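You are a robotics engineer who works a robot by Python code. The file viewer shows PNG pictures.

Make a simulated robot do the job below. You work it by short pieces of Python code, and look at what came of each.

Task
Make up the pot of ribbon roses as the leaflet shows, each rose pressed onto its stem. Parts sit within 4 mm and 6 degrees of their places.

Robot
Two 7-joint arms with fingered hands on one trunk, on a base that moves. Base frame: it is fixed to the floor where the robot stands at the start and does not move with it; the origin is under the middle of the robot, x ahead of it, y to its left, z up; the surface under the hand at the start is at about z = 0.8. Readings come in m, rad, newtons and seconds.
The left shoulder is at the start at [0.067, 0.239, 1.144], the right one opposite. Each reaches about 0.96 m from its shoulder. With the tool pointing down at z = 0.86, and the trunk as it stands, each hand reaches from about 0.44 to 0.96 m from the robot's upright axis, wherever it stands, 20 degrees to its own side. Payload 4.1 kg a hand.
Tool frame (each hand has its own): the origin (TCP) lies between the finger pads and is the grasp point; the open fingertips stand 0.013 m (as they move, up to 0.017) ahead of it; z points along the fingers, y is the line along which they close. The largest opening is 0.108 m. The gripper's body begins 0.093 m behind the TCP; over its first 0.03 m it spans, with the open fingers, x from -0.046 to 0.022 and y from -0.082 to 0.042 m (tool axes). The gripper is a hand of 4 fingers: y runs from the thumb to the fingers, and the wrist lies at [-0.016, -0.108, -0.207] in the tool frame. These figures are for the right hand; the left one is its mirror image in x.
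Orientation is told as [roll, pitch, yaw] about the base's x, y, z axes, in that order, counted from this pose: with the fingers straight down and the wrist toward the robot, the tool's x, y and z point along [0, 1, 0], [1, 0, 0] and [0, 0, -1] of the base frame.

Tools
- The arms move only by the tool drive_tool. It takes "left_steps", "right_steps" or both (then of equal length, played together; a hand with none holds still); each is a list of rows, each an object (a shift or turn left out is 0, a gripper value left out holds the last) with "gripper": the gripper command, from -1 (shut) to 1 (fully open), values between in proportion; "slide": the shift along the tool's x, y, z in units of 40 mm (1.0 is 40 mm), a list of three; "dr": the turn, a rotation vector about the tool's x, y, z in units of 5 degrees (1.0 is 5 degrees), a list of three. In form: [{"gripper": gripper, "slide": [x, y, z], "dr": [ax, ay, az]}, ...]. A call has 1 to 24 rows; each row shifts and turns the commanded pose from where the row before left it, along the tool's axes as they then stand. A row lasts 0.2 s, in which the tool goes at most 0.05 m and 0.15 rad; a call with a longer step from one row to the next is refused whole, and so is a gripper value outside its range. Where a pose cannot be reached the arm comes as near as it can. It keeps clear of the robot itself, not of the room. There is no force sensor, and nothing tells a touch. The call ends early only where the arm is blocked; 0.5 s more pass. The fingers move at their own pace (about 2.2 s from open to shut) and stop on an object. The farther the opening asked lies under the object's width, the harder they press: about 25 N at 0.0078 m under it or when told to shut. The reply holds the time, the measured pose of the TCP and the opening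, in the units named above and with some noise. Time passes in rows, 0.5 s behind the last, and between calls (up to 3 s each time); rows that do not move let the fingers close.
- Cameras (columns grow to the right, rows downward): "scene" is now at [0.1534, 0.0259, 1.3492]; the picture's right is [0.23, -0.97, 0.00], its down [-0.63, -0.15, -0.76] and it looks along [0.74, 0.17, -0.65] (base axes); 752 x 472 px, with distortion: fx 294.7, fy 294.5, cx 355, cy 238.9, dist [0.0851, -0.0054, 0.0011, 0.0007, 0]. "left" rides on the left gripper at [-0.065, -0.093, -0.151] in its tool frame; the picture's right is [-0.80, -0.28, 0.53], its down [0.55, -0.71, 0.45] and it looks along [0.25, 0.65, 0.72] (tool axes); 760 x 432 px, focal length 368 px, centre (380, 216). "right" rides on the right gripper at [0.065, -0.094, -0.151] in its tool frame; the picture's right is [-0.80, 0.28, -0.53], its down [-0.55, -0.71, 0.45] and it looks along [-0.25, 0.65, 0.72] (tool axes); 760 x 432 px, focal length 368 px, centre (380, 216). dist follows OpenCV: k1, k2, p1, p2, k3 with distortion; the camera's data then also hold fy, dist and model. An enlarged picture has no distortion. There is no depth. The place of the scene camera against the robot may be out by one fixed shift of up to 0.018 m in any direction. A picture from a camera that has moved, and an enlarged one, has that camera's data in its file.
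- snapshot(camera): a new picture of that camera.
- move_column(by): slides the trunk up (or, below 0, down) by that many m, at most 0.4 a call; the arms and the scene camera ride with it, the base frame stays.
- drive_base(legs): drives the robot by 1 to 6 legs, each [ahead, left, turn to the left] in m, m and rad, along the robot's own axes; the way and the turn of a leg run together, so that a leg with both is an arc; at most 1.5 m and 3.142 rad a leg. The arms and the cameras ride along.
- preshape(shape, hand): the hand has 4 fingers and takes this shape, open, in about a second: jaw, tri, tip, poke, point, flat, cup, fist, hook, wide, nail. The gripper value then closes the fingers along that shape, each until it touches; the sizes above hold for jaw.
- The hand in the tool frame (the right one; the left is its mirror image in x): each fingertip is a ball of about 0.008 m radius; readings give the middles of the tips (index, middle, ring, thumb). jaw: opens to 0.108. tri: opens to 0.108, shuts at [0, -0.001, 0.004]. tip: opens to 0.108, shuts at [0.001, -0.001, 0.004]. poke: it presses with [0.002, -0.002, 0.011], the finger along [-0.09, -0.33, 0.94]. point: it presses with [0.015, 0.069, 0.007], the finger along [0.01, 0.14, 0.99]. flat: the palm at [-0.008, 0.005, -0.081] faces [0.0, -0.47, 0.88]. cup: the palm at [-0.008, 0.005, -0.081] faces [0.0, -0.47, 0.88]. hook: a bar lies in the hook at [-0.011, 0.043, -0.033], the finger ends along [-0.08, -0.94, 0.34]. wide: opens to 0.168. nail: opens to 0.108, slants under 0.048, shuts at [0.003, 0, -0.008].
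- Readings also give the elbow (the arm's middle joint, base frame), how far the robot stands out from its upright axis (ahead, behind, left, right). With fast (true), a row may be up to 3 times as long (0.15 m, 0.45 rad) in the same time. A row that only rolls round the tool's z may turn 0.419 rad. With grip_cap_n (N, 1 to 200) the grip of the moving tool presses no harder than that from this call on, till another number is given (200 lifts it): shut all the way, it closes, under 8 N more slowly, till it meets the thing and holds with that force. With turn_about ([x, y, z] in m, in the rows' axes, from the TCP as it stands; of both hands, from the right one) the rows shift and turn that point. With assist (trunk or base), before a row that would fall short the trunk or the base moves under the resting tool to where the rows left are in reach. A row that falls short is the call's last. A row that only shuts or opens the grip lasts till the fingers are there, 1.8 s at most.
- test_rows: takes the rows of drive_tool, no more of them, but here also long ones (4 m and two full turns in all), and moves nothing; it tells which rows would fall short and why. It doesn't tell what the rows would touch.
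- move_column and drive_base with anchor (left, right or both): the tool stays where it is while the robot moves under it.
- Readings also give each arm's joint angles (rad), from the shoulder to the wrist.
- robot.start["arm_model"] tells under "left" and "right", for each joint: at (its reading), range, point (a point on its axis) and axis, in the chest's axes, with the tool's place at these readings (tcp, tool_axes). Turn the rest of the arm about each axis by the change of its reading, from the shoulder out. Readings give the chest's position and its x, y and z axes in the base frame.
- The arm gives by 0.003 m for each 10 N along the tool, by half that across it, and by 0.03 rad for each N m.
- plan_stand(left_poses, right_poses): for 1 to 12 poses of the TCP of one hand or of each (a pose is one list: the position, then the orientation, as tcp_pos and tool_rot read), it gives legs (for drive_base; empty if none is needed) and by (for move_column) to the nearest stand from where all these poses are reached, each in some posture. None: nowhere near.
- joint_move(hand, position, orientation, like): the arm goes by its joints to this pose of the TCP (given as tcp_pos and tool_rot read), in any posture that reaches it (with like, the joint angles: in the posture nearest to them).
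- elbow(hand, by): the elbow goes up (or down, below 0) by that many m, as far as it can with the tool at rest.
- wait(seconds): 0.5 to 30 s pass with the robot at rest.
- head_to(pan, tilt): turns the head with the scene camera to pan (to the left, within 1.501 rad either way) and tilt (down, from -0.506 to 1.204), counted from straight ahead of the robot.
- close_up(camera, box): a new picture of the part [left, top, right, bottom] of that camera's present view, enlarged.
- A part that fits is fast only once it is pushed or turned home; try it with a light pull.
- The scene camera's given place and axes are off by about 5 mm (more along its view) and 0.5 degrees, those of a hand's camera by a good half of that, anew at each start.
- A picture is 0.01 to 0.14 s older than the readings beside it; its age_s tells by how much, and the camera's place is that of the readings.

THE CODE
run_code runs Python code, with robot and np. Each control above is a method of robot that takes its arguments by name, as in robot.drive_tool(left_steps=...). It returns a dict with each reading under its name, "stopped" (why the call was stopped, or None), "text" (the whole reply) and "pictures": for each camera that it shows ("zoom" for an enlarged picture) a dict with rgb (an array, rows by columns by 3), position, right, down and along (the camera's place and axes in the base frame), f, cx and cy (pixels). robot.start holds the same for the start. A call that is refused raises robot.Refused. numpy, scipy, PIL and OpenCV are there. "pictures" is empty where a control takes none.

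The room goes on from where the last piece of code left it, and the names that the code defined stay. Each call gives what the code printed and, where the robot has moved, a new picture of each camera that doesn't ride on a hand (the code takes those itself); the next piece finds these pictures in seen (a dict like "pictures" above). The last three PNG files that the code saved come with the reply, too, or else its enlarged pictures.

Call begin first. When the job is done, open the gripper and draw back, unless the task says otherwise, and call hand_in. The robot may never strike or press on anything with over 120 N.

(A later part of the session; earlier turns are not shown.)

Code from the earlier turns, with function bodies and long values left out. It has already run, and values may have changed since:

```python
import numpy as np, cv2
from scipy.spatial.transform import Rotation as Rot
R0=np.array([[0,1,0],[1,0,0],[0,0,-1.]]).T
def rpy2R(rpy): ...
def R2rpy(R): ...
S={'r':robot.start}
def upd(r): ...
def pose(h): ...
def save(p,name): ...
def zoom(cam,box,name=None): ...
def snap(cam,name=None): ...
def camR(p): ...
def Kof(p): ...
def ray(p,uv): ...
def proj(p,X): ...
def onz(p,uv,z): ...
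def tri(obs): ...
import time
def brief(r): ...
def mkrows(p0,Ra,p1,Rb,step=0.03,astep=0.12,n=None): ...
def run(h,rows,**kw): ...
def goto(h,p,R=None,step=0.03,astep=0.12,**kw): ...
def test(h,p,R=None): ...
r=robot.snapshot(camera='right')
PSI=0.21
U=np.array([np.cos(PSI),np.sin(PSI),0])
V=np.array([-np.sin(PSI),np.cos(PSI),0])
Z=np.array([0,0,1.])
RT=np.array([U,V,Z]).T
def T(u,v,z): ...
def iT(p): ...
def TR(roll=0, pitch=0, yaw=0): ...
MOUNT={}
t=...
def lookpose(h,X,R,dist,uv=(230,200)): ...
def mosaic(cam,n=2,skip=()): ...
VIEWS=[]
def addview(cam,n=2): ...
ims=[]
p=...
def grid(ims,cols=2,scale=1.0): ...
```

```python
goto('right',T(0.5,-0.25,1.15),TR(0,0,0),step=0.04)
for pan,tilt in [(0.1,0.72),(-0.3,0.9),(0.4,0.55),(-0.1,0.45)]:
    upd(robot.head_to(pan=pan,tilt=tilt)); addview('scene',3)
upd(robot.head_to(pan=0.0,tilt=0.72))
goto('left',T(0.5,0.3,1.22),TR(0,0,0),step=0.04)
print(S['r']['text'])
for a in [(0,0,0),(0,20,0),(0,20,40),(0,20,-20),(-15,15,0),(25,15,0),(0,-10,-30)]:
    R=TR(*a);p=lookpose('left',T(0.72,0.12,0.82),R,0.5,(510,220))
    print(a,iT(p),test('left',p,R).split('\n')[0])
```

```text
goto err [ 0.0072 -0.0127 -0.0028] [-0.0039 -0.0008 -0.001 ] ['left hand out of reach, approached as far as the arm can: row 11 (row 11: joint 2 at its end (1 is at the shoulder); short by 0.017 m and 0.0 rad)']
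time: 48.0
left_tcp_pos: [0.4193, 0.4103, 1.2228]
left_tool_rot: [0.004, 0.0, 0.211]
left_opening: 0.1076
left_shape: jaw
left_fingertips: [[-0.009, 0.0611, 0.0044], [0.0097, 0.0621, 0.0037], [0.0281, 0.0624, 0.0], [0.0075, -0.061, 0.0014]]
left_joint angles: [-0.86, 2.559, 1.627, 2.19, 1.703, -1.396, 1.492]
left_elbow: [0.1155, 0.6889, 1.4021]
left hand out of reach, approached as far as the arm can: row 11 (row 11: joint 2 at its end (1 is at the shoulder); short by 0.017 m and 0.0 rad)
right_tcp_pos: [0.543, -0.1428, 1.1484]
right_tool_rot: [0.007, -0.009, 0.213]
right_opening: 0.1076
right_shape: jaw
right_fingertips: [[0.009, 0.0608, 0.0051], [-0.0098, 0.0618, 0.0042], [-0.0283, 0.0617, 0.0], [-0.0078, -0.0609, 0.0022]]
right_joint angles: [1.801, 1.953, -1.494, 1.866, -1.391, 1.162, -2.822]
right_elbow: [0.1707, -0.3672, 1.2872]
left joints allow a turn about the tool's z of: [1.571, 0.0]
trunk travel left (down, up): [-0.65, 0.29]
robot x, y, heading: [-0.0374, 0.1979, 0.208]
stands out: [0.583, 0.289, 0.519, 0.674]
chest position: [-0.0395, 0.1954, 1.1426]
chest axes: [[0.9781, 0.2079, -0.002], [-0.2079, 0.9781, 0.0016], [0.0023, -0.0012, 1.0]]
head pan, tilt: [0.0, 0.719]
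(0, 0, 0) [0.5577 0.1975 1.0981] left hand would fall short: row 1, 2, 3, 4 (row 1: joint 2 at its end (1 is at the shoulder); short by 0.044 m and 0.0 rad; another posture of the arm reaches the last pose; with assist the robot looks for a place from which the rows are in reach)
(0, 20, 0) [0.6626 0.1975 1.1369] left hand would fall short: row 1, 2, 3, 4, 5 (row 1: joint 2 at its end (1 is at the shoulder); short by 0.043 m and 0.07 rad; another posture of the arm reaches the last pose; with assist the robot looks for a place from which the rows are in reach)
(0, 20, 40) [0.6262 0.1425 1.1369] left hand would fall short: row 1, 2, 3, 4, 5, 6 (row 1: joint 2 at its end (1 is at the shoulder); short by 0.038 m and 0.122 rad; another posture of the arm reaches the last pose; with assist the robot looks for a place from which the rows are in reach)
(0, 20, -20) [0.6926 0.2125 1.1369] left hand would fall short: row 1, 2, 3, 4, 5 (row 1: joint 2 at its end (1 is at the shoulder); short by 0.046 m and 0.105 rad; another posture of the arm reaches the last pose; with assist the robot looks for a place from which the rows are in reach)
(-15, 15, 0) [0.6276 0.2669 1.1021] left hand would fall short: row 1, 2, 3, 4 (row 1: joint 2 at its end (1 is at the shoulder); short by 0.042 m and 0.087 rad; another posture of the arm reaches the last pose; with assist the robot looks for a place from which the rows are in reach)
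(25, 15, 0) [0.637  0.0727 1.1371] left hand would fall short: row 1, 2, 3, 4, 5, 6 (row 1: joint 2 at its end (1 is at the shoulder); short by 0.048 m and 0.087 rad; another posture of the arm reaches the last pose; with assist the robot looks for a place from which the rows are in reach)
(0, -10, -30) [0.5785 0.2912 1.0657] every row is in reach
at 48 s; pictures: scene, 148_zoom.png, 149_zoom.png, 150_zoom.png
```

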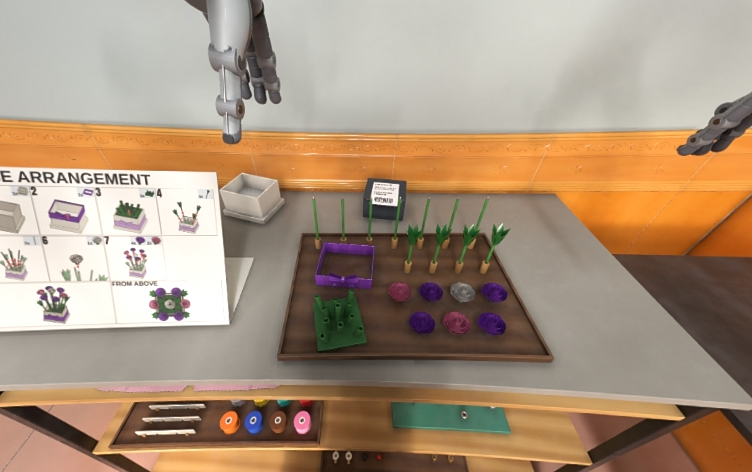

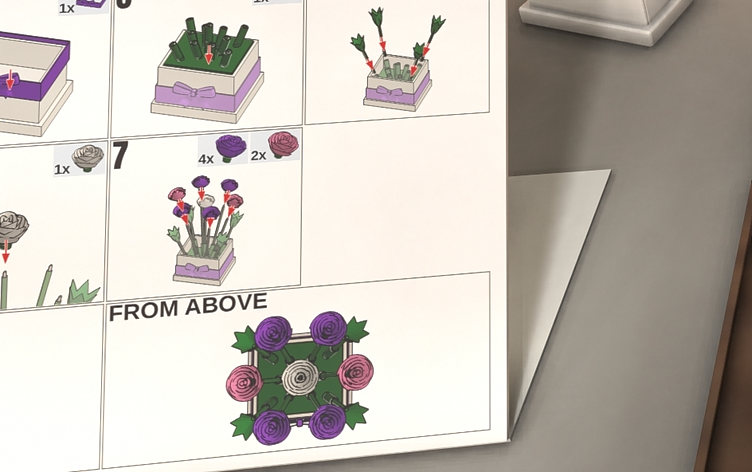

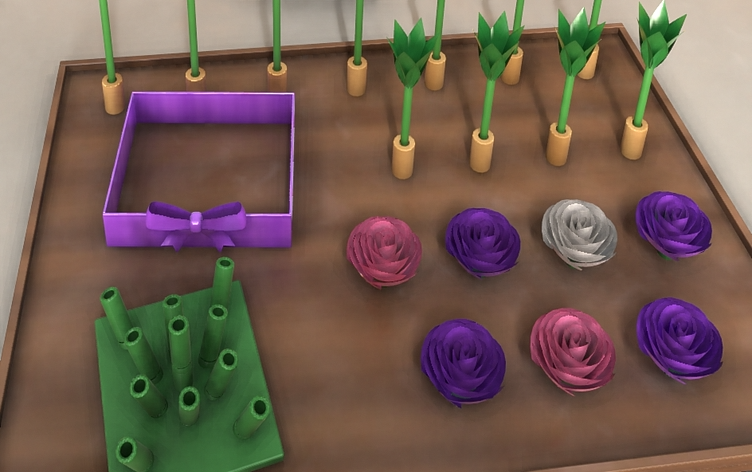

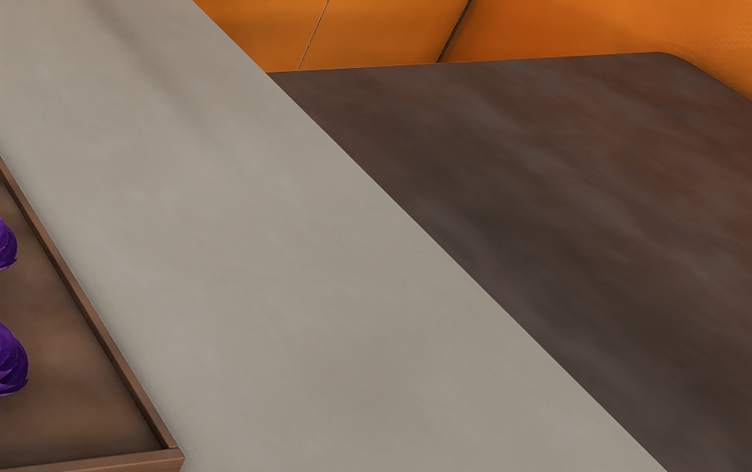

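```python
from scipy.optimize import least_squares
AM={h:{k:np.array(v,float) for k,v in robot.start['arm_model'][h].items()} for h in('left','right')}
def rodr(a,t):
    K=np.array([[0,-a[2],a[1]],[a[2],0,-a[0]],[-a[1],a[0],0]]);return np.eye(3)+np.sin(t)*K+(1-np.cos(t))*K@K
def fkc(h,q):
    m=AM[h];R=np.eye(3);t=np.zeros(3);pts=[];axs=[]
    for i in range(7):
        a=m['axis'][i]/np.linalg.norm(m['axis'][i]);c=m['point'][i]
        pts.append(R@c+t);axs.append(R@a)
        Ri=rodr(a,q[i]-m['at'][i]); t=R@(c-Ri@c)+t; R=R@Ri
    return R@m['tcp']+t, R@m['tool_axes'].T, np.array(pts), np.array(axs)
def chest(dz=0):
    r=S['r'];return np.array(r['chest position'])+[0,0,dz], np.array(r['chest axes']).T
def fk(h,q,ch=None):
    c,C=ch or chest();p,R,pts,axs=fkc(h,q);return c+C@p,C@R,pts@C.T+c
def qof(h): return np.array(S['r'][h+'_joint angles'])
for h in('left','right'):
    p,R,pts=fk(h,qof(h));t,Rr=pose(h);print(h,p-t,Rot.from_matrix(R@Rr.T).as_rotvec(),pts[3],S['r'][h+'_elbow'])
def ik(h,p,R,q0,ch=None,iters=60,center=0.3):
    c,C=ch or chest();pc=C.T@(p-c);Rc=C.T@R;lo,hi=AM[h]['range'].T;mid=(lo+hi)/2;q=np.array(q0,float)
    for it in range(iters):
        x,Rx,pts,axs=fkc(h,q)
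        e=np.r_[pc-x,0.3*cv2.Rodrigues(Rc@Rx.T)[0].ravel()]
        J=np.vstack([np.cross(axs,x-pts).T,0.3*axs.T])
        Ji=J.T@np.linalg.inv(J@J.T+1e-4*np.eye(6))
        g=-(np.exp(-(hi-q)/0.25)-np.exp(-(q-lo)/0.25))
        dq=Ji@e+(np.eye(7)-Ji@J)@g*(center if it<iters-8 else 0)
        dq*=min(1,0.4/np.abs(dq).max()) if np.abs(dq).max()>0 else 1
        q=np.clip(q+dq,lo,hi)
    return q,np.linalg.norm(e),min((q-lo).min(),(hi-q).min())
def iks(h,p,R,ch=None,n=10):
    lo,hi=AM[h]['range'].T;rng=np.random.default_rng(0);out=[]
    for k in range(n):
        q,e,m=ik(h,p,R,qof(h) if k==0 else rng.uniform(lo,hi),ch)
        if e<0.003 and not any(np.abs(q-o[1]).max()<0.3 for o in out): out.append((m,q))
    return sorted(out,key=lambda o:-o[0])
t=time.time()
for dz in(0,0.15,0.28):
  for pt in [(0.55,0.1,0.86),(0.55,0.1,1.05),(0.75,0.2,0.95)]:
    for m,q in iks('right',T(*pt),TR(),chest(dz))[:3]: print(dz,pt,round(m,2),q.round(2),iT(fk('right',q,chest(dz))[2][3]))
print(time.time()-t)
```

```text
left [-0.0035 -0.0038  0.0031] [-0.0004 -0.0055 -0.0018] [0.1133 0.6827 1.4017] [0.1155, 0.6889, 1.4021]
right [-0.0042 -0.0033  0.    ] [ 0.0024 -0.0027 -0.0017] [ 0.1699 -0.3743  1.282 ] [0.1707, -0.3672, 1.2872]
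0 (0.55, 0.1, 0.86) 0.47 [ 1.63  0.87 -1.69  2.05 -2.24  1.19 -1.41] [ 0.4278 -0.2053  1.2319]
0 (0.55, 0.1, 0.86) 0.46 [ 1.3   0.89 -1.3   2.06 -2.31  1.42 -1.64] [ 0.4143 -0.2413  1.1361]
0 (0.55, 0.1, 1.05) 0.5 [ 1.93  1.05 -1.58  2.01 -1.79  1.25 -1.7 ] [ 0.3711 -0.2292  1.3422]
0 (0.75, 0.2, 0.95) 0.96 [ 1.72  0.56 -1.59  1.18 -1.84  1.05 -2.03] [ 0.4637 -0.0846  1.2379]
0 (0.75, 0.2, 0.95) 0.78 [ 1.55  0.55 -1.29  1.19 -2.06  1.22 -2.1 ] [ 0.4683 -0.0987  1.1841]
0.15 (0.55, 0.1, 0.86) 0.32 [ 1.39  0.71 -1.8   1.88 -2.54  1.13 -1.28] [ 0.4455 -0.1776  1.2756]
0.15 (0.55, 0.1, 0.86) 0.24 [ 1.05  0.77 -1.37  1.9  -2.62  1.29 -1.62] [ 0.3987 -0.2281  1.1811]
0.15 (0.55, 0.1, 1.05) 0.45 [ 1.7   0.91 -1.67  2.06 -2.14  1.2  -1.46] [ 0.4181 -0.211   1.4097]
0.15 (0.55, 0.1, 1.05) 0.44 [ 1.41  0.92 -1.31  2.07 -2.21  1.42 -1.64] [ 0.4147 -0.2413  1.324 ]
0.15 (0.75, 0.2, 0.95) 0.83 [ 1.52  0.44 -1.66  1.09 -2.03  0.9  -1.91] [ 0.4727 -0.0647  1.2993]
0.15 (0.75, 0.2, 0.95) 0.57 [ 1.69  0.38 -2.    1.07 -1.78  0.72 -1.83] [ 0.4725 -0.0295  1.3469]
0.28 (0.55, 0.1, 0.86) 0.15 [ 1.26  0.51 -1.96  1.6  -2.71  0.99 -1.11] [ 0.4467 -0.1263  1.3284]
0.28 (0.55, 0.1, 1.05) 0.43 [ 1.47  0.78 -1.74  1.97 -2.43  1.17 -1.33] [ 0.4415 -0.1912  1.4465]
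0.28 (0.55, 0.1, 1.05) 0.35 [ 1.13  0.82 -1.32  1.98 -2.51  1.36 -1.64] [ 0.4056 -0.2362  1.3469]
0.28 (0.75, 0.2, 0.95) 0.68 [ 1.34  0.28 -1.71  0.82 -2.13  0.74 -1.92] [ 0.4605 -0.0271  1.3398]
0.28 (0.75, 0.2, 0.95) 0.43 [ 1.5   0.2  -2.14  0.79 -1.78  0.56 -1.81] [0.4659 0.0119 1.38  ]
4.37382173538208
at 48 s; pictures: none, as the robot has not moved
```

```python
for a in [(0,15,0),(0,0,-30),(0,15,30)]:
    for m,q in iks('left',T(0.62,0.22,1.15),TR(*a),n=20)[:5]: print(a,round(m,2),q.round(2),iT(fk('left',q)[2][3]))
print(qof('left'))
```

```text
(0, 15, 0) 0.57 [ 1.99  0.78 -1.5   1.35 -1.39  1.43 -2.16] [0.4104 0.5269 1.3567]
(0, 0, -30) 0.45 [ 1.72  0.89 -1.13  1.57 -1.62  1.28 -2.55] [0.4175 0.5904 1.2862]
(0, 0, -30) 0.43 [ 1.47  0.77 -0.82  1.97  1.26 -1.58  0.92] [0.4428 0.5781 1.1969]
(0, 0, -30) 0.43 [ 2.44  0.87 -2.14  1.98  1.77 -0.55  0.98] [0.3125 0.5246 1.4713]
(0, 15, 30) 0.51 [ 2.13  0.72 -1.72  1.31 -1.29  1.49 -1.68] [0.3963 0.4924 1.3932]
[-0.86   2.559  1.627  2.19   1.703 -1.396  1.492]
at 48 s; pictures: none, as the robot has not moved
```

```python
r=upd(robot.move_column(by=0.12)); print(brief(r))
def jpath(h,q1,n=8):
    q0=qof(h)
    for s in np.linspace(0,1,n):
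        p,R,pts=fk(h,q0+(q1-q0)*s);print('tcp',iT(p).round(2),'wrist',iT(pts[5]).round(2),'elbow',iT(pts[3]).round(2))
def jmove(h,p,R,q=None):
    kw={} if q is None else {'like':[float(x) for x in q]}
    r=upd(robot.joint_move(hand=h,position=[float(x) for x in p],orientation=[float(x) for x in R2rpy(R)],**kw))
    if r['stopped']: print('STOPPED',r['stopped'])
    return r
p=T(0.6,0.3,1.3);R=TR(0,10,0)
q,e,m=ik('left',p,R,[1.99,0.78,-1.5,1.35,-1.39,1.43,-2.16]);print(q,e,m)
jpath('left',q)
```

```text
l: [0.4198 0.4114 1.3423] [-0.008  0.002  0.209] op 0.1076 | r: [ 0.5435 -0.1429  1.2662] [ 0.005 -0.006  0.21 ] op 0.1076 | t 50.0 stopped None
[ 2.0709  1.0211 -1.5829  1.5547 -1.3793  1.3674 -2.1857] 3.207690871622265e-16 0.6397656090881687
tcp [0.49 0.31 1.34] wrist [0.38 0.33 1.55] elbow [0.26 0.65 1.52]
tcp [0.57 0.42 1.52] wrist [0.36 0.44 1.63] elbow [0.16 0.7  1.53]
tcp [0.56 0.55 1.67] wrist [0.33 0.56 1.65] elbow [0.1  0.75 1.48]
tcp [0.54 0.62 1.72] wrist [0.33 0.66 1.62] elbow [0.1  0.79 1.41]
tcp [0.56 0.57 1.69] wrist [0.39 0.67 1.57] elbow [0.16 0.8  1.35]
tcp [0.58 0.39 1.59] wrist [0.47 0.59 1.54] elbow [0.26 0.77 1.35]
tcp [0.58 0.25 1.41] wrist [0.52 0.45 1.53] elbow [0.34 0.7  1.41]
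tcp [0.6 0.3 1.3] wrist [0.53 0.32 1.52] elbow [0.36 0.6  1.5 ]
at 50 s; pictures: scene
```

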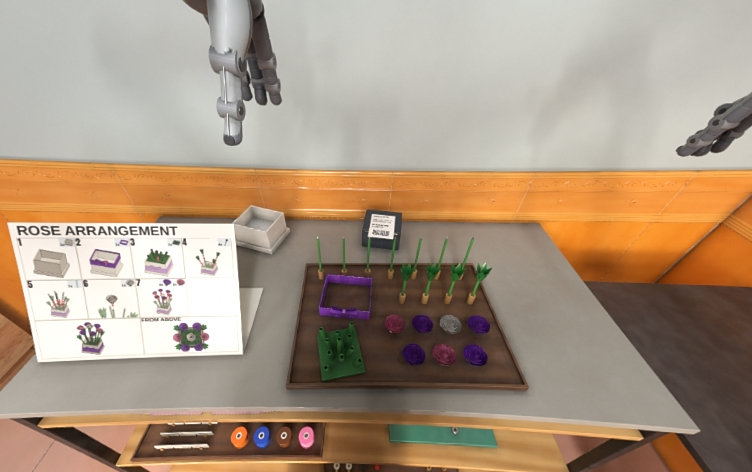

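```python
try:
    r=jmove('left',p,R,q);print(r['text'])
except robot.Refused as e: print('refused',e)
```

```text
time: 56.8
left_tcp_pos: [0.5239, 0.4189, 1.3]
left_tool_rot: [-0.003, 0.174, 0.21]
left_opening: 0.1076
left_shape: jaw
left_fingertips: [[-0.009, 0.0611, 0.0044], [0.0097, 0.0621, 0.0037], [0.0281, 0.0624, 0.0], [0.0075, -0.061, 0.0014]]
left_joint angles: [2.044, 1.019, -1.525, 1.566, -1.407, 1.403, -2.166]
left_elbow: [0.2315, 0.6697, 1.5005]
right_tcp_pos: [0.5435, -0.1418, 1.2682]
right_tool_rot: [0.005, -0.007, 0.212]
right_opening: 0.1076
right_shape: jaw
right_fingertips: [[0.009, 0.0608, 0.0051], [-0.0098, 0.0618, 0.0042], [-0.0283, 0.0617, 0.0], [-0.0078, -0.0609, 0.0022]]
right_joint angles: [1.913, 1.955, -1.602, 1.869, -1.4, 1.168, -2.82]
right_elbow: [0.1721, -0.367, 1.4055]
trunk travel left (down, up): [-0.77, 0.17]
robot x, y, heading: [-0.0374, 0.1979, 0.208]
stands out: [0.688, 0.289, 0.483, 0.674]
chest position: [-0.0384, 0.197, 1.2647]
chest axes: [[0.9781, 0.208, -0.0034], [-0.208, 0.9781, 0.0012], [0.0036, -0.0004, 1.0]]
head pan, tilt: [0.0, 0.719]
at 57 s; pictures: scene
```

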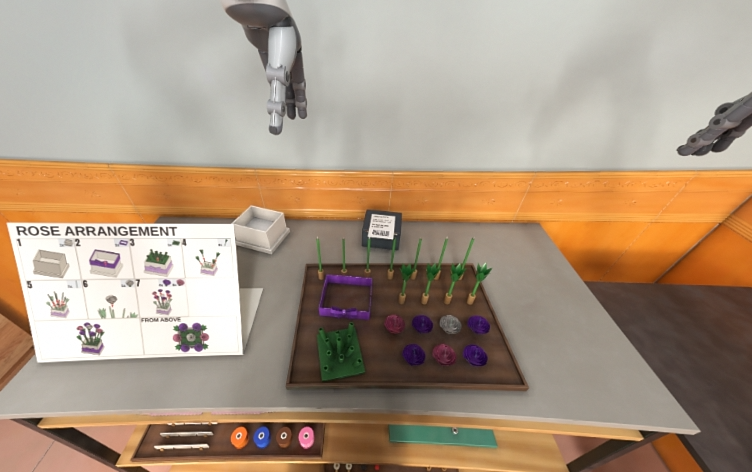

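```python
ims=[]
for a,d,uv in [((0,0,0),0.48,(510,220)),((0,20,0),0.45,(560,220)),((0,20,40),0.42,(510,180)),((0,20,-20),0.45,(560,250)),((-15,15,0),0.48,(560,200)),((25,15,0),0.45,(510,250)),((0,-10,-15),0.5,(510,220)),((10,5,45),0.5,(510,260))]:
    R=TR(*a);p=lookpose('left',T(0.72,0.12,0.82),R,d,uv)
    p[2]=max(p[2],1.07)
    goto('left',p,R,step=0.04); upd(robot.wait(seconds=0.5))
    print(iT(p),iT(S['r']['left_elbow']))
    ims.append(addview('left')['rgb'])
save(grid(ims,2,0.7),'a.png')
```

```text
[0.5679 0.197  1.0809] [0.4385 0.5145 1.4356]
[0.7005 0.2394 1.089 ] [0.4587 0.513  1.3687]
[0.5973 0.1463 1.07  ] [0.4597 0.4444 1.4049]
[0.7616 0.2125 1.0934] [0.4746 0.4485 1.3366]
goto err [ 0.0009 -0.0052 -0.0016] [-0.0007 -0.0004  0.0012] []
[0.641  0.3191 1.07  ] [0.3937 0.6586 1.3603]
goto err [0.0004 0.0036 0.0031] [-0.0081 -0.0019  0.0012] []
[0.6769 0.0666 1.0904] [0.4298 0.263  1.3505]
[0.539  0.2488 1.07  ] [0.4091 0.5839 1.4359]
[0.6529 0.0485 1.132 ] [0.4192 0.2499 1.3733]
at 78 s; pictures: scene, a.png
```

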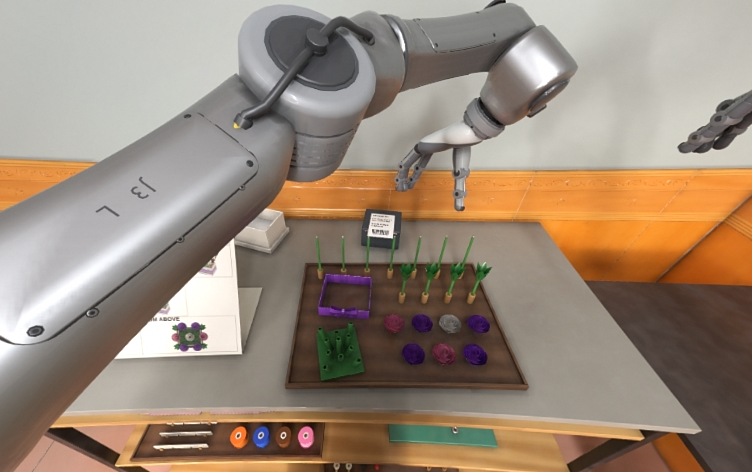

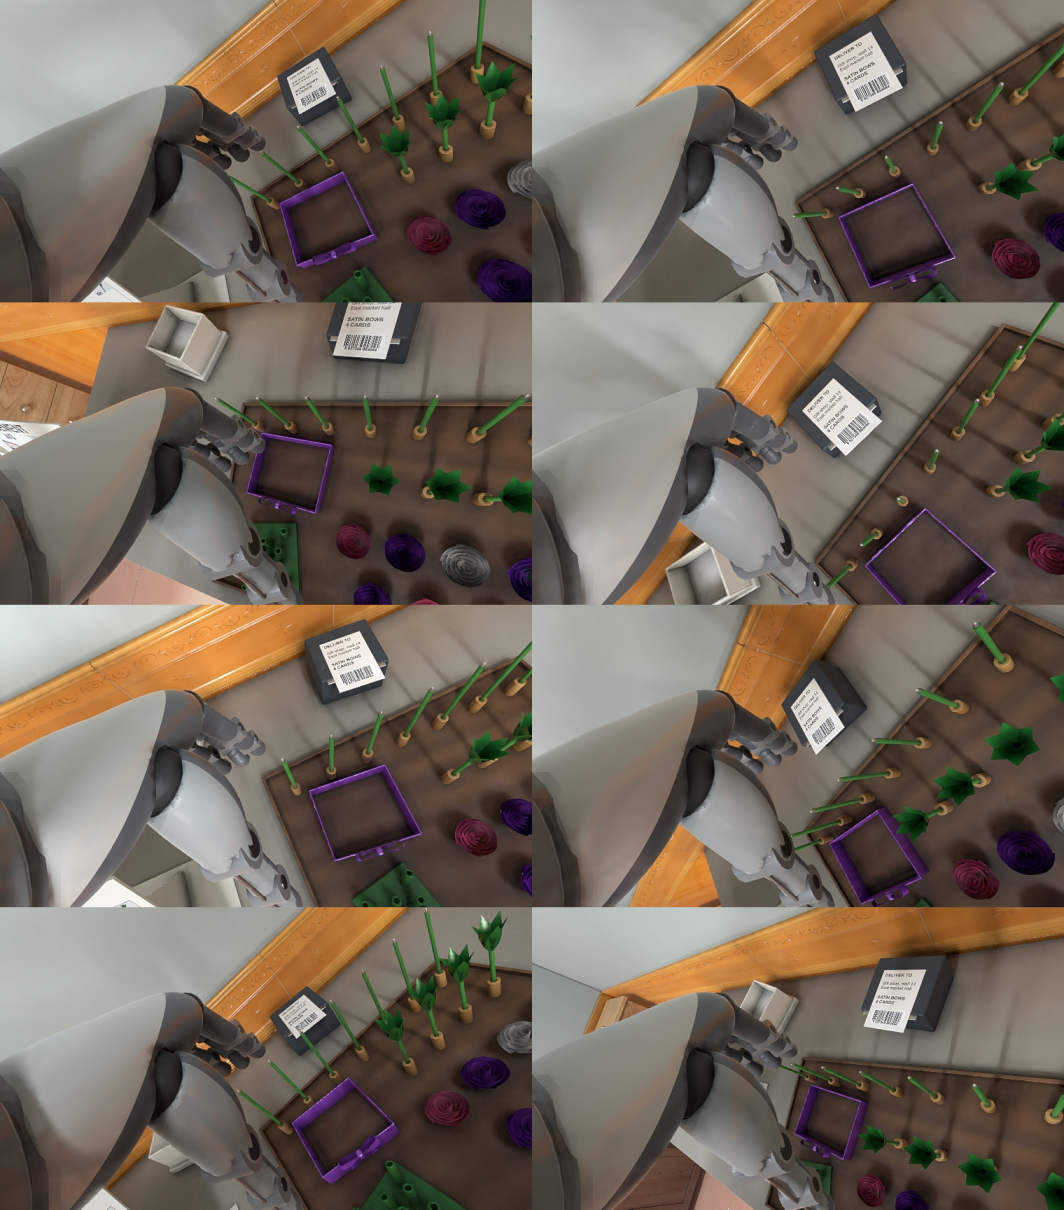

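```python
sift=cv2.SIFT_create(nfeatures=1500,contrastThreshold=0.02,enable_precise_upscale=True)
def feats(v):
    N=[];D=[]
    for p in v['tiles']:
        g=cv2.cvtColor(p['rgb'],cv2.COLOR_RGB2GRAY)
        k,d=sift.detectAndCompute(g,None)
        if d is None: continue
        uv=np.array([x.pt for x in k])+0.5
        n=np.c_[(uv[:,0]-p['cx'])/p['f'],(uv[:,1]-p['cy'])/p['f'],np.ones(len(uv))]
        d=np.sqrt(d/(d.sum(1,keepdims=True)+1e-9))
        N.append(n);D.append(d)
    return np.vstack(N),np.vstack(D).astype(np.float32)
t=time.time()
for v in VIEWS: v['n'],v['d']=feats(v)
print([len(v['n']) for v in VIEWS],time.time()-t)
M=[]
for i,a in enumerate(VIEWS):
  for j,b in enumerate(VIEWS):
    if j<=i: continue
    pa,pb=a['full'],b['full'];base=pb['position']-pa['position']
    if np.linalg.norm(base)<0.005: continue
    sim=a['d']@b['d'].T
    o=np.argsort(-sim,1)[:,:2];d1=np.sqrt(np.maximum(2-2*sim[np.arange(len(o)),o[:,0]],0));d2=np.sqrt(np.maximum(2-2*sim[np.arange(len(o)),o[:,1]],0))
    ok=(d1<0.8*d2)&(sim.argmax(0)[o[:,0]]==np.arange(len(o)))
    ia=np.where(ok)[0];ib=o[ok,0]
    ra=a['n'][ia]@camR(pa).T;rb=b['n'][ib]@camR(pb).T
    ra/=np.linalg.norm(ra,axis=1)[:,None];rb/=np.linalg.norm(rb,axis=1)[:,None]
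    c=np.cross(ra,rb);cn=np.linalg.norm(c,axis=1)+1e-9
    gap=c@base/cn; ta=np.einsum('ij,ij->i',np.cross(base,rb),c)/cn**2
    X=pa['position']+ra*ta[:,None]
    g=(np.abs(gap)<0.025)&(ta>0.2)&(ta<1.5)&(X[:,2]>0.75)&(X[:,2]<1.1)&(cn>0.05)
    for x,y in zip(ia[g],ib[g]): M.append((i,x,j,y))
M=np.array(M);print(len(M),time.time()-t)
from collections import Counter
print(Counter((VIEWS[m[0]]['cam'],VIEWS[m[2]]['cam']) for m in M))
```

```text
[1970, 1989, 1854, 1805, 2217, 1730, 2245, 2049, 3471, 3389, 4006, 2625, 1295, 1170, 1443, 1139, 1320, 1223, 1369, 1152] 25.74311327934265
8444 61.63740611076355
Counter({('right', 'left'): 2795, ('right', 'right'): 1711, ('scene', 'scene'): 1576, ('left', 'left'): 1326, ('scene', 'left'): 583, ('right', 'scene'): 453})
at 78 s; pictures: none, as the robot has not moved
```

```python
CI={'left':0,'right':1,'scene':2}
NA=np.array([VIEWS[m[0]]['n'][m[1]] for m in M]);NB=np.array([VIEWS[m[2]]['n'][m[3]] for m in M])
NA/=np.linalg.norm(NA,axis=1)[:,None];NB/=np.linalg.norm(NB,axis=1)[:,None]
def corr(cam,pos,R,x):
    k=CI[cam]*6; Rn=R@Rot.from_rotvec(x[k+3:k+6]).as_matrix(); pn=pos+R@x[k:k+3]
    if cam=='scene': pn=pn+RT@x[18:21]
    return pn,Rn
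def epi(x,pv=None):
    PR=[corr(v['cam'],v['full']['position'],camR(v['full']),x) for v in VIEWS]
    P=np.array([a for a,b in PR]);Rs=np.array([b for a,b in PR])
    if pv is not None:
        P=P+pv[:,:3];Rs=Rot.from_rotvec(pv[:,3:]).as_matrix()@Rs
    ra=np.einsum('nij,nj->ni',Rs[M[:,0]],NA);rb=np.einsum('nij,nj->ni',Rs[M[:,2]],NB);b=P[M[:,2]]-P[M[:,0]]
    e=np.einsum('ij,ij->i',np.cross(ra,rb),b)
    return e/np.sqrt((np.cross(b,ra)**2).sum(1)+(np.cross(b,rb)**2).sum(1))
sig=np.r_[[.004]*3,[.007]*3,[.004]*3,[.007]*3,[.007]*3,[.01]*3,[.012]*3]
x=np.zeros(21)
for sc in(0.01,0.004,0.002,0.001,0.0006):
    x=least_squares(lambda x:np.r_[epi(x)/sc,x/sig*0.5],x,loss='cauchy',x_scale=sig).x
    e=epi(x);print(sc,np.median(np.abs(e))*368,(np.abs(e)<0.002).mean())
print(x[:18].reshape(3,6)*1000,x[18:]*1000)
for i,v in enumerate(VIEWS):
    k=(M[:,0]==i)|(M[:,2]==i);print(i,v['cam'],k.sum(),round(np.median(np.abs(e[k]))*368,2),end=' | ')
```

```text
0.01 0.40120070016887655 0.7087873045949786
0.004 0.3923136788605119 0.7108005684509711
0.002 0.38429157712495576 0.7121032685930838
0.001 0.37135370921320093 0.7078398863098058
0.0006 0.3697572185183801 0.7012079583135955
[[  0.531   -0.0259   0.7994  -3.8803  -0.681  -11.7822]
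 [ -5.6741  -3.4681  -2.4504   0.4881   2.5634  -7.7846]
 [ -0.497   -1.5562  -1.9991  -0.9289  -2.7909 -13.252 ]] [  6.4472   3.6496 -17.5559]
0 right 762 0.63 | 1 right 1334 0.4 | 2 right 719 0.45 | 3 right 1233 0.44 | 4 right 713 0.46 | 5 right 695 0.45 | 6 right 529 1.07 | 7 right 685 0.38 | 8 scene 870 0.11 | 9 scene 1148 0.16 | 10 scene 1050 0.12 | 11 scene 1120 0.14 | 12 left 629 0.71 | 13 left 1113 0.56 | 14 left 740 0.38 | 15 left 1049 0.36 | 16 left 680 0.53 | 17 left 634 0.44 | 18 left 617 0.64 | 19 left 568 0.37 |
at 78 s; pictures: none, as the robot has not moved
```

```python
nv=len(VIEWS)
inl=np.abs(epi(x))<0.006
M0,NA0,NB0=M,NA,NB
M,NA,NB=M0[inl],NA0[inl],NB0[inl]
sv=np.tile(np.r_[[.0007]*3,[.0015]*3],nv)
def f(y): return np.r_[epi(y[:21],y[21:].reshape(nv,6))/0.0006,y[:21]/sig,y[21:]/sv]
t=time.time()
y=least_squares(f,np.r_[x,np.zeros(nv*6)],loss='cauchy',x_scale=np.r_[sig,sv],max_nfev=25).x
e=epi(y[:21],y[21:].reshape(nv,6));print(np.median(np.abs(e))*368,time.time()-t)
print(y[:18].reshape(3,6)*1000,y[18:21]*1000)
for i,v in enumerate(VIEWS):
    k=(M[:,0]==i)|(M[:,2]==i);print(i,v['cam'],k.sum(),round(np.median(np.abs(e[k]))*368,2),(y[21:].reshape(nv,6)[i]*1000).round(1))
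```

```text
0.10287535707027697 8.492307186126709
[[  1.3166  -0.5335  -3.1262   1.4341  -2.6737  -2.9999]
 [ -0.6481  -1.3971  -1.9114   0.5373  -4.9024   5.4237]
 [ -0.4359  -2.3977   0.1683  -0.3476  -1.8783 -11.7694]] [ -2.0118   1.9109 -11.1862]
0 right 579 0.12 [ 0.6 -0.1 -0.4 -0.3 -0.7 -0.8]
1 right 1135 0.08 [-1.  -0.3 -0.2  2.   0.3  0. ]
2 right 618 0.11 [ 0.6  1.6  0.4 -0.  -0.1  0.3]
3 right 1098 0.09 [0.2 0.  0.3 0.3 0.2 1.6]
4 right 593 0.1 [-0.  -0.1 -0.5 -0.2  0.3  1. ]
5 right 557 0.15 [ 0.2 -0.   0.3 -2.6  0.6 -0.2]
6 right 361 0.2 [-0.3  0.2 -0.3  1.1  1.  -0.7]
7 right 558 0.12 [-0.1  0.3  1.6 -1.7 -0.8 -0.4]
8 scene 825 0.08 [-0.   0.3  0.2 -0.3  0.1 -0.1]
9 scene 1061 0.1 [ 0.   0.  -0.4  0.2 -0.3  0.8]
10 scene 978 0.09 [ 0.  -0.1  0.4 -0.2  0.1 -0.2]
11 scene 1055 0.1 [-0.1 -0.2 -0.2  0.4 -0.1 -0.2]
12 left 499 0.16 [-0.2 -0.1  0.8 -0.5 -0.6 -0.9]
13 left 983 0.09 [ 1.1  0.2  0.3 -0.8  0.5 -1.4]
14 left 664 0.12 [ 0.1  0.6 -1.4  0.7  3.3  1.1]
15 left 956 0.08 [-0.2 -0.6 -1.2  0.  -0.3 -0.3]
16 left 583 0.1 [-1.1 -0.1 -0.2 -1.1  0.2  0.6]
17 left 522 0.13 [ 0.   0.1  0.3  0.2 -0.6  2.2]
18 left 450 0.16 [ 0.1 -0.2 -0.   1.  -1.   0.7]
19 left 477 0.13 [-0.3 -0.2 -0.1 -0.9  0.5 -0.8]
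at 78 s; pictures: none, as the robot has not moved
```

```python
for i,v in enumerate(VIEWS):
    h=v['cam']
    if h=='scene': continue
    t=np.array(v['r'][h+'_tcp_pos']);R=rpy2R(v['r'][h+'_tool_rot']);p=v['full']
    print(i,h,(R.T@(p['position']-t)*1000).round(1),(Rot.from_matrix(MOUNT[h][1].T@R.T@camR(p)).as_rotvec()*1000).round(1),p['age_s'])
```

```text
0 right [  64.9  -94.2 -150.9] [-1.1 -4.1  2.5] 0.107
1 right [  65.7  -94.5 -150.8] [ 0.6 -2.1  2.5] 0.084
2 right [  63.3  -93.3 -149.8] [ 0.4  0.1 -0.8] 0.107
3 right [  66.5  -93.4 -150.6] [-2.7 -4.3  3.9] 0.081
4 right [  67.2  -93.7 -150.5] [-1.9 -3.   3.8] 0.089
5 right [  66.2  -94.5 -151.4] [-2.4 -2.1  2.9] 0.079
6 right [  65.7  -92.3 -150.9] [-0.  -1.8 -0.6] 0.103
7 right [  66.1  -94.  -148.4] [-0.9 -2.6  0.5] 0.089
12 left [ -65.6  -93.7 -149.8] [-1.1 -2.5 -0.9] 0.083
13 left [ -64.9  -95.  -150.6] [-1.5 -2.8 -0.9] 0.094
14 left [ -64.9  -93.6 -153.3] [ 0.6  1.5 -2.5] 0.084
15 left [ -63.5  -94.4 -152.3] [-1.4  0.9 -0.9] 0.091
16 left [ -66.6  -92.3 -150.6] [-0.3 -1.4  1.4] 0.099
17 left [ -65.4  -93.1 -151.4] [-0.5 -0.7 -1.2] 0.108
18 left [ -64.7  -94.1 -150.6] [-0.4 -1.  -2. ] 0.08
19 left [ -66.8  -93.1 -151.7] [-1.  -4.4 -0.1] 0.105
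at 78 s; pictures: none, as the robot has not moved
```

```python
MN={'right':(np.array([0.0655,-0.0938,-0.1505]),MOUNT['right'][1]),'left':(np.array([-0.0655,-0.0938,-0.151]),MOUNT['left'][1])}
def viewposes(x,mode,dq=None):
    P=[];Rs=[]
    for v in VIEWS:
        h=v['cam'];pos,R=v['full']['position'],camR(v['full'])
        if h!='scene':
            if mode=='tcp':
                t=np.array(v['r'][h+'_tcp_pos']);Rt=rpy2R(v['r'][h+'_tool_rot']);pos=t+Rt@MN[h][0];R=Rt@MN[h][1]
            if dq is not None:
                C=np.array(v['r']['chest axes']).T;c=np.array(v['r']['chest position'])
                if 'J' not in v:
                    _,_,pts,axs=fkc(h,v['r'][h+'_joint angles']);pts=pts@C.T+c;axs=axs@C.T
                    v['J']=np.vstack([np.cross(axs,pos-pts).T,axs.T])
                d=v['J']@dq[CI[h]*7:CI[h]*7+7];pos=pos+d[:3];R=Rot.from_rotvec(d[3:]).as_matrix()@R
        a,b=corr(h,pos,R,x);P.append(a);Rs.append(b)
    return np.array(P),np.array(Rs)
def epi2(P,Rs):
    ra=np.einsum('nij,nj->ni',Rs[M[:,0]],NA);rb=np.einsum('nij,nj->ni',Rs[M[:,2]],NB);b=P[M[:,2]]-P[M[:,0]]
    e=np.einsum('ij,ij->i',np.cross(ra,rb),b)
    return e/np.sqrt((np.cross(b,ra)**2).sum(1)+(np.cross(b,rb)**2).sum(1))
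g=np.abs(e)<0.001; M,NA,NB=M[g],NA[g],NB[g];print(len(M))
for mode in('cam','tcp'):
    xx=least_squares(lambda x:np.r_[epi2(*viewposes(x,mode))/0.001,x/sig],y[:21],x_scale=sig).x
    print(mode,np.std(epi2(*viewposes(xx,mode)))*368,(xx*1000).round(1))
    xx=least_squares(lambda x:np.r_[epi2(*viewposes(x[:21],mode,x[21:]))/0.001,x[:21]/sig,x[21:]/0.003],np.r_[y[:21],np.zeros(14)],x_scale=np.r_[sig,[.003]*14]).x
    print(mode,'dq',np.std(epi2(*viewposes(xx[:21],mode,xx[21:])))*368,(xx*1000).round(1))
print(np.std(epi(y[:21],y[21:].reshape(nv,6)))*368)
```

```text
5890
cam 0.42474710407270067 [  0.7  -1.1   0.8  -5.   -0.4  -9.5  -4.4  -4.1  -1.1  -1.4  -0.8  -6.3  -0.7  -1.8  -1.3  -1.   -4.6 -14.4   4.7   1.2 -17.1]
cam dq 0.36830854995434675 [  0.7   2.   -1.8   1.3  -4.9  15.7  -2.2   1.   -2.2   7.4  -3.9   5.4  -0.4  -2.   -1.2  -1.7  -4.6 -14.1  -0.6  -0.4 -18.8  -4.2  -8.3   0.7
   1.8  -4.    1.1  34.9  -5.2  -2.2  -1.1  -1.1   1.4   4.   -8.4]
tcp 0.37761375370895267 [ -1.1  -1.5  -2.4   2.    1.9   3.3  -1.2  -3.   -2.6  -7.6  -5.5  14.8  -1.1  -2.3   0.2  -1.5   2.1 -11.3  -5.1   3.5  -8.7]
tcp dq 0.2845275406095938 [ -0.3  -0.4  -5.1   2.9  -1.8   1.6  -1.6  -0.9  -1.7  -0.4  -6.5  10.2  -1.4  -1.6   0.3   0.7   0.5 -12.3  -3.9   1.6  -1.3   9.5   0.9  -1.6
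   0.6  -0.2  -0.6   4.   11.5   7.6  -0.3   1.    3.9   1.8   0.4]
0.13669880595903766
at 78 s; pictures: none, as the robot has not moved
```

```python
Lb=tri([(VIEWS[13]['full'],((865-532)/0.7,80/0.7)),(VIEWS[16]['full'],(353/0.7,(662-605)/0.7))])[0];print(iT(Lb))
p=snap('left');c=proj(p,Lb);box=[c[0]-63,c[1]-36,c[0]+63.67,c[1]+36]
z0=zoom('left',box,'a.png');t0,Ra=pose('left');g0=cv2.cvtColor(z0['rgb'],cv2.COLOR_RGB2GRAY)
uv0=proj(z0,Lb);tp=g0[int(uv0[1])-60:int(uv0[1])+60,int(uv0[0])-60:int(uv0[0])+60]
def track(z):
    g=cv2.cvtColor(z['rgb'],cv2.COLOR_RGB2GRAY);m=cv2.matchTemplate(g,tp,cv2.TM_CCOEFF_NORMED);j,i=np.unravel_index(m.argmax(),m.shape)
    dx=(m[j,i-1]-m[j,i+1])/2/(m[j,i-1]-2*m[j,i]+m[j,i+1]);dy=(m[j-1,i]-m[j+1,i])/2/(m[j-1,i]-2*m[j,i]+m[j+1,i])
    return np.array([i+dx+60-int(uv0[0]),j+dy+60-int(uv0[1])])
cmd=np.zeros(3);c0=Ra.T@(z0['position']-t0);Rc0=Ra.T@camR(z0)
for st in [(0,0,0),(0.1,0,0),(0.1,0,0),(0.1,0,0),(-0.1,0,0),(-0.1,0,0),(-0.1,0,0),(0,0.1,0),(0,0.1,0),(0,-0.2,0),(0,0,0)]:
    r=upd(robot.drive_tool(left_steps=[{'slide':list(st)},{},{}]));cmd+=np.array(st)*40
    z=zoom('left',box);t,R=pose('left')
    def pp(t,R):
        q=dict(z);q['position']=t+R@c0;q['right'],q['down'],q['along']=(R@Rc0).T;return proj(q,Lb)-uv0
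    print(cmd,(Ra.T@(t-t0)*1000).round(1),(Ra.T@(z['position']-z0['position'])*1000).round(1),'img',track(z).round(1),'cam',(proj(z,Lb)-uv0).round(1),'tcp',pp(t,R).round(1),'cmd',pp(t0+Ra@cmd/1000,Ra).round(1))
```

```text
[0.8442 0.1322 0.907 ]
[0. 0. 0.] [0.3 0.1 0.6] [ 0.7 -0.3  0.8] img [ 6.9 -4.9] cam [-3.6  0.9] tcp [-1.1 -1.4] cmd [-0.  0.]
[4. 0. 0.] [ 3.8 -1.1 -1.5] [ 3.2 -0.4  0.3] img [ 19.  -14.2] cam [ 9.4 -7.2] tcp [ 16.4 -10.2] cmd [ 17.8 -12.2]
[8. 0. 0.] [ 8.4  0.3 -0.3] [11.   0.3 -1.1] img [ 40.3 -23.7] cam [ 51.5 -26. ] tcp [ 36.6 -23.2] cmd [ 35.7 -24.5]
[12.  0.  0.] [11.8  0.7 -0.8] [13.9  0.   0.7] img [ 56.  -35.2] cam [ 61.9 -41.1] tcp [ 55.8 -31.9] cmd [ 53.7 -36.9]
[8. 0. 0.] [ 8.5  0.3 -1. ] [ 8.6 -0.7  0.7] img [ 39.1 -27.6] cam [ 32.9 -34. ] tcp [ 39.7 -23. ] cmd [ 35.7 -24.5]
[4. 0. 0.] [ 3.9  1.2 -1.3] [ 4.7  0.4 -0.7] img [ 22.8 -15.2] cam [ 17.8 -12.2] tcp [23.7 -6.4] cmd [ 17.8 -12.2]
[0. 0. 0.] [ 0.3  0.4 -0.4] [2. 0. 1.] img [ 5.1 -4.2] cam [  3.6 -12. ] tcp [2.9 1.7] cmd [-0.  0.]
[0. 4. 0.] [-0.7  4.5 -1.4] [ 1.5  4.7 -1.5] img [14.2 12.1] cam [13.  15.2] tcp [10.3 19.9] cmd [ 9.8 11.8]
[0. 8. 0.] [ 0.4  7.4 -1.4] [ 2.   8.  -0.2] img [26.3 19.3] cam [24.6 16.3] tcp [22.4 24.9] cmd [19.7 23.8]
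[0. 0. 0.] [-0.3  0.8 -0.4] [ 1.1  0.1 -0.5] img [ 7.1 -1.6] cam [1.5 1.5] tcp [-0.7  5.6] cmd [-0.  0.]
[0. 0. 0.] [-0.4  1.1 -0.5] [ 1.1  0.5 -0.7] img [ 5.9 -3.1] cam [2.1 1.7] tcp [1.7 5.8] cmd [-0.  0.]
at 87 s; pictures: scene, a.png
```

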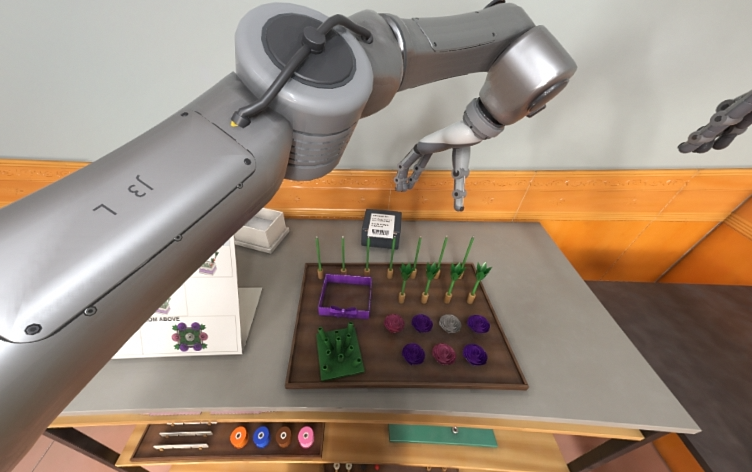

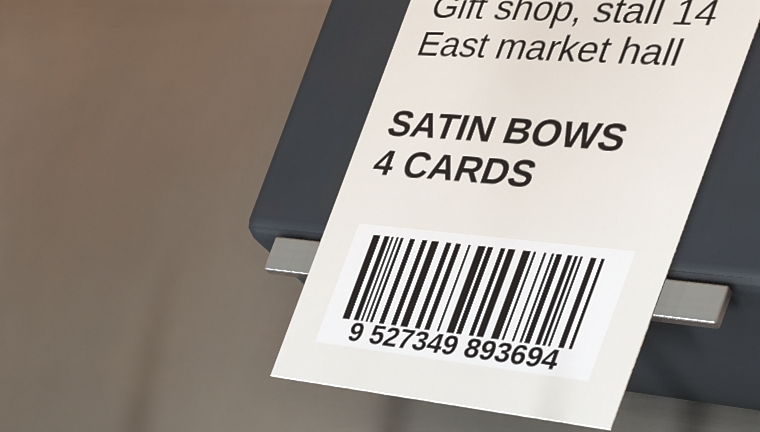

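```python
for h in('left','right'):
    cs=[];Rs=[]
    for v in VIEWS:
        if v['cam']!=h: continue
        t=np.array(v['r'][h+'_tcp_pos']);R=rpy2R(v['r'][h+'_tool_rot']);p=v['full']
        cs.append(R.T@(p['position']-t));Rs.append(R.T@camR(p))
    MN[h]=(np.mean(cs,0),Rot.from_matrix(Rs).mean().as_matrix());print(MN[h])
# mirror-average nominal
Mx=np.diag([-1,1,1.]);c=(MN['right'][0]+Mx@MN['left'][0])/2;Rm=Rot.from_matrix([MN['right'][1],Mx@MN['left'][1]@Mx]).mean().as_matrix()
MN={'right':(c,Rm),'left':(Mx@c,Mx@Rm@Mx)};print(MN['right'])
def fused(h,p,r):
    pos,R=p['position'],camR(p)
    if h=='scene': return pos,R
    t=np.array(r[h+'_tcp_pos']);Rt=rpy2R(r[h+'_tool_rot'])
    return 0.3*pos+0.7*(t+Rt@MN[h][0]), Rot.from_matrix([R,Rt@MN[h][1]]).mean([0.4,0.6]).as_matrix()
FP=[fused(v['cam'],v['full'],v['r']) for v in VIEWS]
def vp(x,pv):
    PR=[corr(v['cam'],*fp,x) for v,fp in zip(VIEWS,FP)]
    P=np.array([a for a,b in PR])+pv[:,:3];Rs=Rot.from_rotvec(pv[:,3:]).as_matrix()@np.array([b for a,b in PR]);return P,Rs
sv=np.concatenate([np.r_[[.0006]*3,[.0013]*3] if v['cam']!='scene' else np.r_[[.0005]*3,[.001]*3] for v in VIEWS])
sig=np.r_[[.002]*3,[.004]*3,[.002]*3,[.004]*3,[.005]*3,[.008]*3,[.01]*3]
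def f(y):
    e=epi2(*vp(y[:21],y[21:].reshape(nv,6)))/0.0005
    return np.r_[np.sign(e)*np.sqrt(np.log1p(e**2)),y[:21]/sig,y[21:]/sv]
sol=least_squares(f,y,x_scale=np.r_[sig,sv],max_nfev=30);y2=sol.x
sd=np.sqrt(np.diag(np.linalg.inv(sol.jac.T@sol.jac)))
print(y2[:18].reshape(3,6)*1000,y2[18:21]*1000,'\n',sd[:21]*1000)
print(np.std(y2[21:].reshape(nv,6),0)*1000,np.median(np.abs(epi2(*vp(y2[:21],y2[21:].reshape(nv,6)))))*368)
XC=y2[:21].copy()
P_,R_=vp(y2[:21],y2[21:].reshape(nv,6))
def setpose(p,pos,R):
    p['position']=np.array(pos);p['right'],p['down'],p['along']=np.array(R).T;return p
for v,a,b in zip(VIEWS,P_,R_):
    v['raw']=(v['full']['position'],camR(v['full']))
    for p in [v['full']]+v['tiles']: setpose(p,a,b)
```

```text
(array([-0.0653, -0.0937, -0.1513]), array([[-0.7975,  0.5495,  0.2491],
       [-0.2831, -0.7055,  0.6497],
       [ 0.5327,  0.4477,  0.7182]]))
(array([ 0.0657, -0.0937, -0.1504]), array([[-0.7982, -0.5489, -0.2482],
       [ 0.2829, -0.7053,  0.65  ],
       [-0.5318,  0.4487,  0.7182]]))
(array([ 0.0655, -0.0937, -0.1508]), array([[-0.7979, -0.5492, -0.2486],
       [ 0.283 , -0.7054,  0.6499],
       [-0.5323,  0.4482,  0.7182]]))
[[  2.0309  -0.749   -2.4382   0.9818  -3.5197  -2.2339]
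 [ -0.8562  -0.6632  -0.8057   1.4822  -5.5885   6.3259]
 [ -0.6209  -2.4583   0.2324  -0.1444  -2.0526 -11.7586]] [ -2.5422   1.165  -11.9626] 
 [0.6354 0.4603 1.1308 0.8606 0.8517 0.9476 0.6405 0.4646 1.1194 0.9242 0.8401 0.9134 1.1064 1.3667 1.3734 0.9815 1.0039 0.9486 1.8689 1.3708 2.2141]
[0.3204 0.383  0.3016 0.8016 0.5298 0.862 ] 0.07237743839944175
at 87 s; pictures: none, as the robot has not moved
```

```python
def fixpic(cam,p):
    p['cam']=cam;p['rawpos']=p['position'].copy()
    setpose(p,*corr(cam,*fused(cam,p,S['r']),XC));return p
def zoom(cam,box,name=None):
    p=fixpic(cam,robot.close_up(camera=cam,box=[float(b) for b in box])['pictures']['zoom'])
    if name: save(p,name)
    return p
LAST={}
def snap(cam,name=None):
    p=fixpic(cam,robot.snapshot(camera=cam)['pictures'][cam]);LAST[cam]=(S['r']['time'],p)
    if name: save(p,name)
    return p
def cur(cam):
    if cam in LAST and LAST[cam][0]==S['r']['time']: return LAST[cam][1]
    return snap(cam)
def zat(cam,X,k=4,name=None):
    p=cur(cam);c=proj(p,X);H,W=p['rgb'].shape[:2];w,h=W/k,H/k
    l=np.clip(c[0]-w/2,0,W-w);t=np.clip(c[1]-h/2,0,H-h)
    return zoom(cam,[l,t,l+w,t+h],name)
CMD={h:pose(h) for h in('left','right')}
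def sync(h): CMD[h]=pose(h)
def dev(h):
    t,R=pose(h);return iT(t-CMD[h][0])*1000,iT(Rot.from_matrix(R@CMD[h][1].T).as_rotvec())*1000
def go(h,p=None,R=None,step=0.03,astep=0.1,settle=1,quiet=False,n=None,**kw):
    p0,Ra=CMD[h]
    if R is None: R=Ra
    if p is None: p=p0
    p=np.array(p,float)
    r=run(h,mkrows(p0,Ra,p,R,step,astep,n)+[{}]*settle,**kw)
    CMD[h]=(p,R)
    bad=[l for l in r['text'].split('\n') if 'short' in l or 'block' in l or 'reach' in l]
    d,a=dev(h)
    if bad or r['stopped']: print('!!',bad,r['stopped']);sync(h);S['bad']=True
    else: S['bad']=False
    if not quiet and (np.linalg.norm(d)>3 or np.linalg.norm(a)>15): print('dev',h,d.round(1),a.round(0))
    return r
def resync(h,gain=0.5):
    t,R=pose(h);p,Rc=CMD[h]
    CMD[h]=(p+(t-p)*gain,Rot.from_rotvec(gain*Rot.from_matrix(R@Rc.T).as_rotvec()).as_matrix()@Rc)
Hc=tri([(VIEWS[8]['full'],(360,311)),(VIEWS[18]['full'],(345/0.7,(1180-907)/0.7))]);print(iT(Hc[0]),Hc[1])
Hc=T(0.525,0.265,0.84)
HV=[]
for a,d,uv in [((0,25,0),0.36,(540,230)),((20,20,20),0.36,(540,230)),((-10,35,10),0.36,(540,230))]:
    R=TR(*a);p=lookpose('left',Hc,R,d,uv);print(iT(p),test('left',p,R).split('\n')[0])
```

```text
[0.6457 0.2696 0.6464] [25.1, 25.1]
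[0.5308 0.3551 1.0221] every row is in reach
[0.5128 0.2897 1.0414] every row is in reach
[0.5311 0.3857 1.0034] every row is in reach
at 87 s; pictures: scene
```

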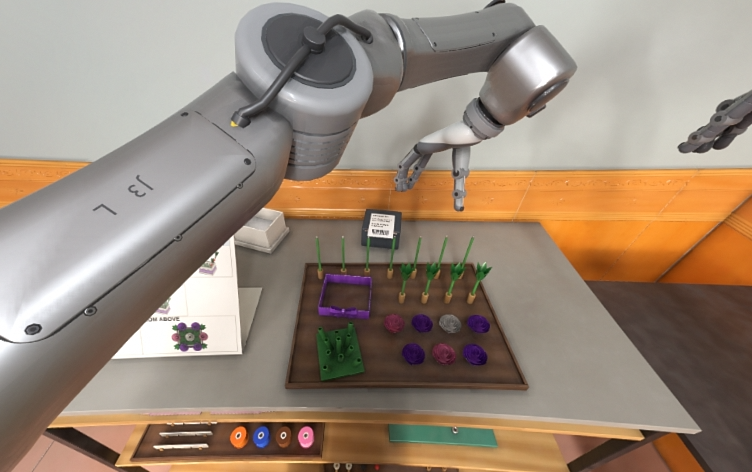

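```python
for i,(a,d,uv) in enumerate([((20,20,20),0.36,(540,230)),((5,30,10),0.36,(540,230))]):
    R=TR(*a);p=lookpose('left',Hc,R,d,uv);print(iT(p))
    go('left',p,R,settle=3);print(dev('left'));resync('left')
    HV.append(zat('left',Hc,3,'ab'[i]+'.png'))
```

```text
[0.5128 0.2897 1.0414]
(array([0.2613, 1.1021, 1.1031]), array([ 0.5053,  1.178 , -0.3858]))
[0.5369 0.3434 1.0272]
(array([ 1.1717, -1.3725,  1.5418]), array([ 7.5817, -4.3433, -2.3809]))
at 92 s; pictures: scene, a.png, b.png
```

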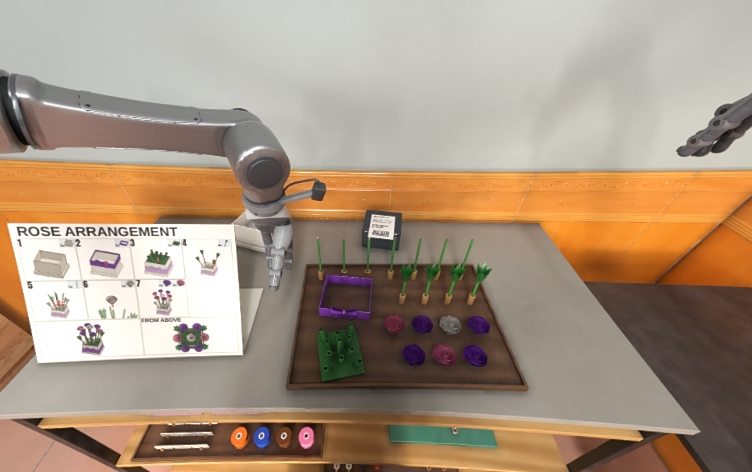

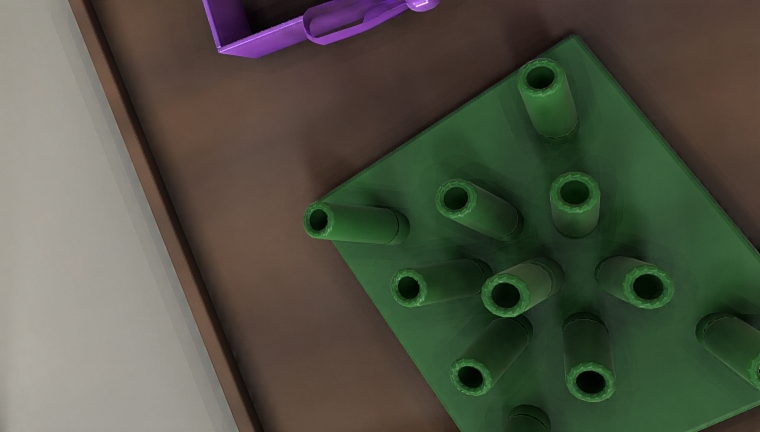

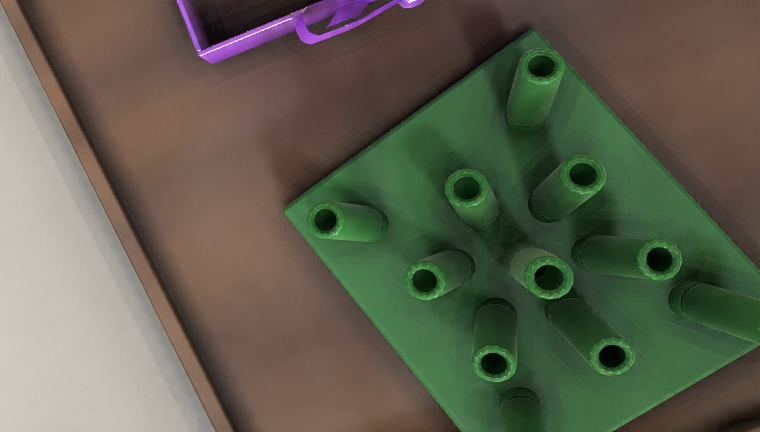

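```python
c,err=tri([(HV[0],(506,296)),(HV[1],(549,277))]);print(iT(c),err)
Hc=c-[0,0,0.02]
HV.append(zat('left',Hc,2.6,'a.png'))
zat('left',c,10,'b.png')
HV.append(zat('scene',Hc,6,'c.png'))
```

```text
[0.4943 0.2349 0.8703] [0.7, 0.7]
at 92 s; pictures: a.png, b.png, c.png
```

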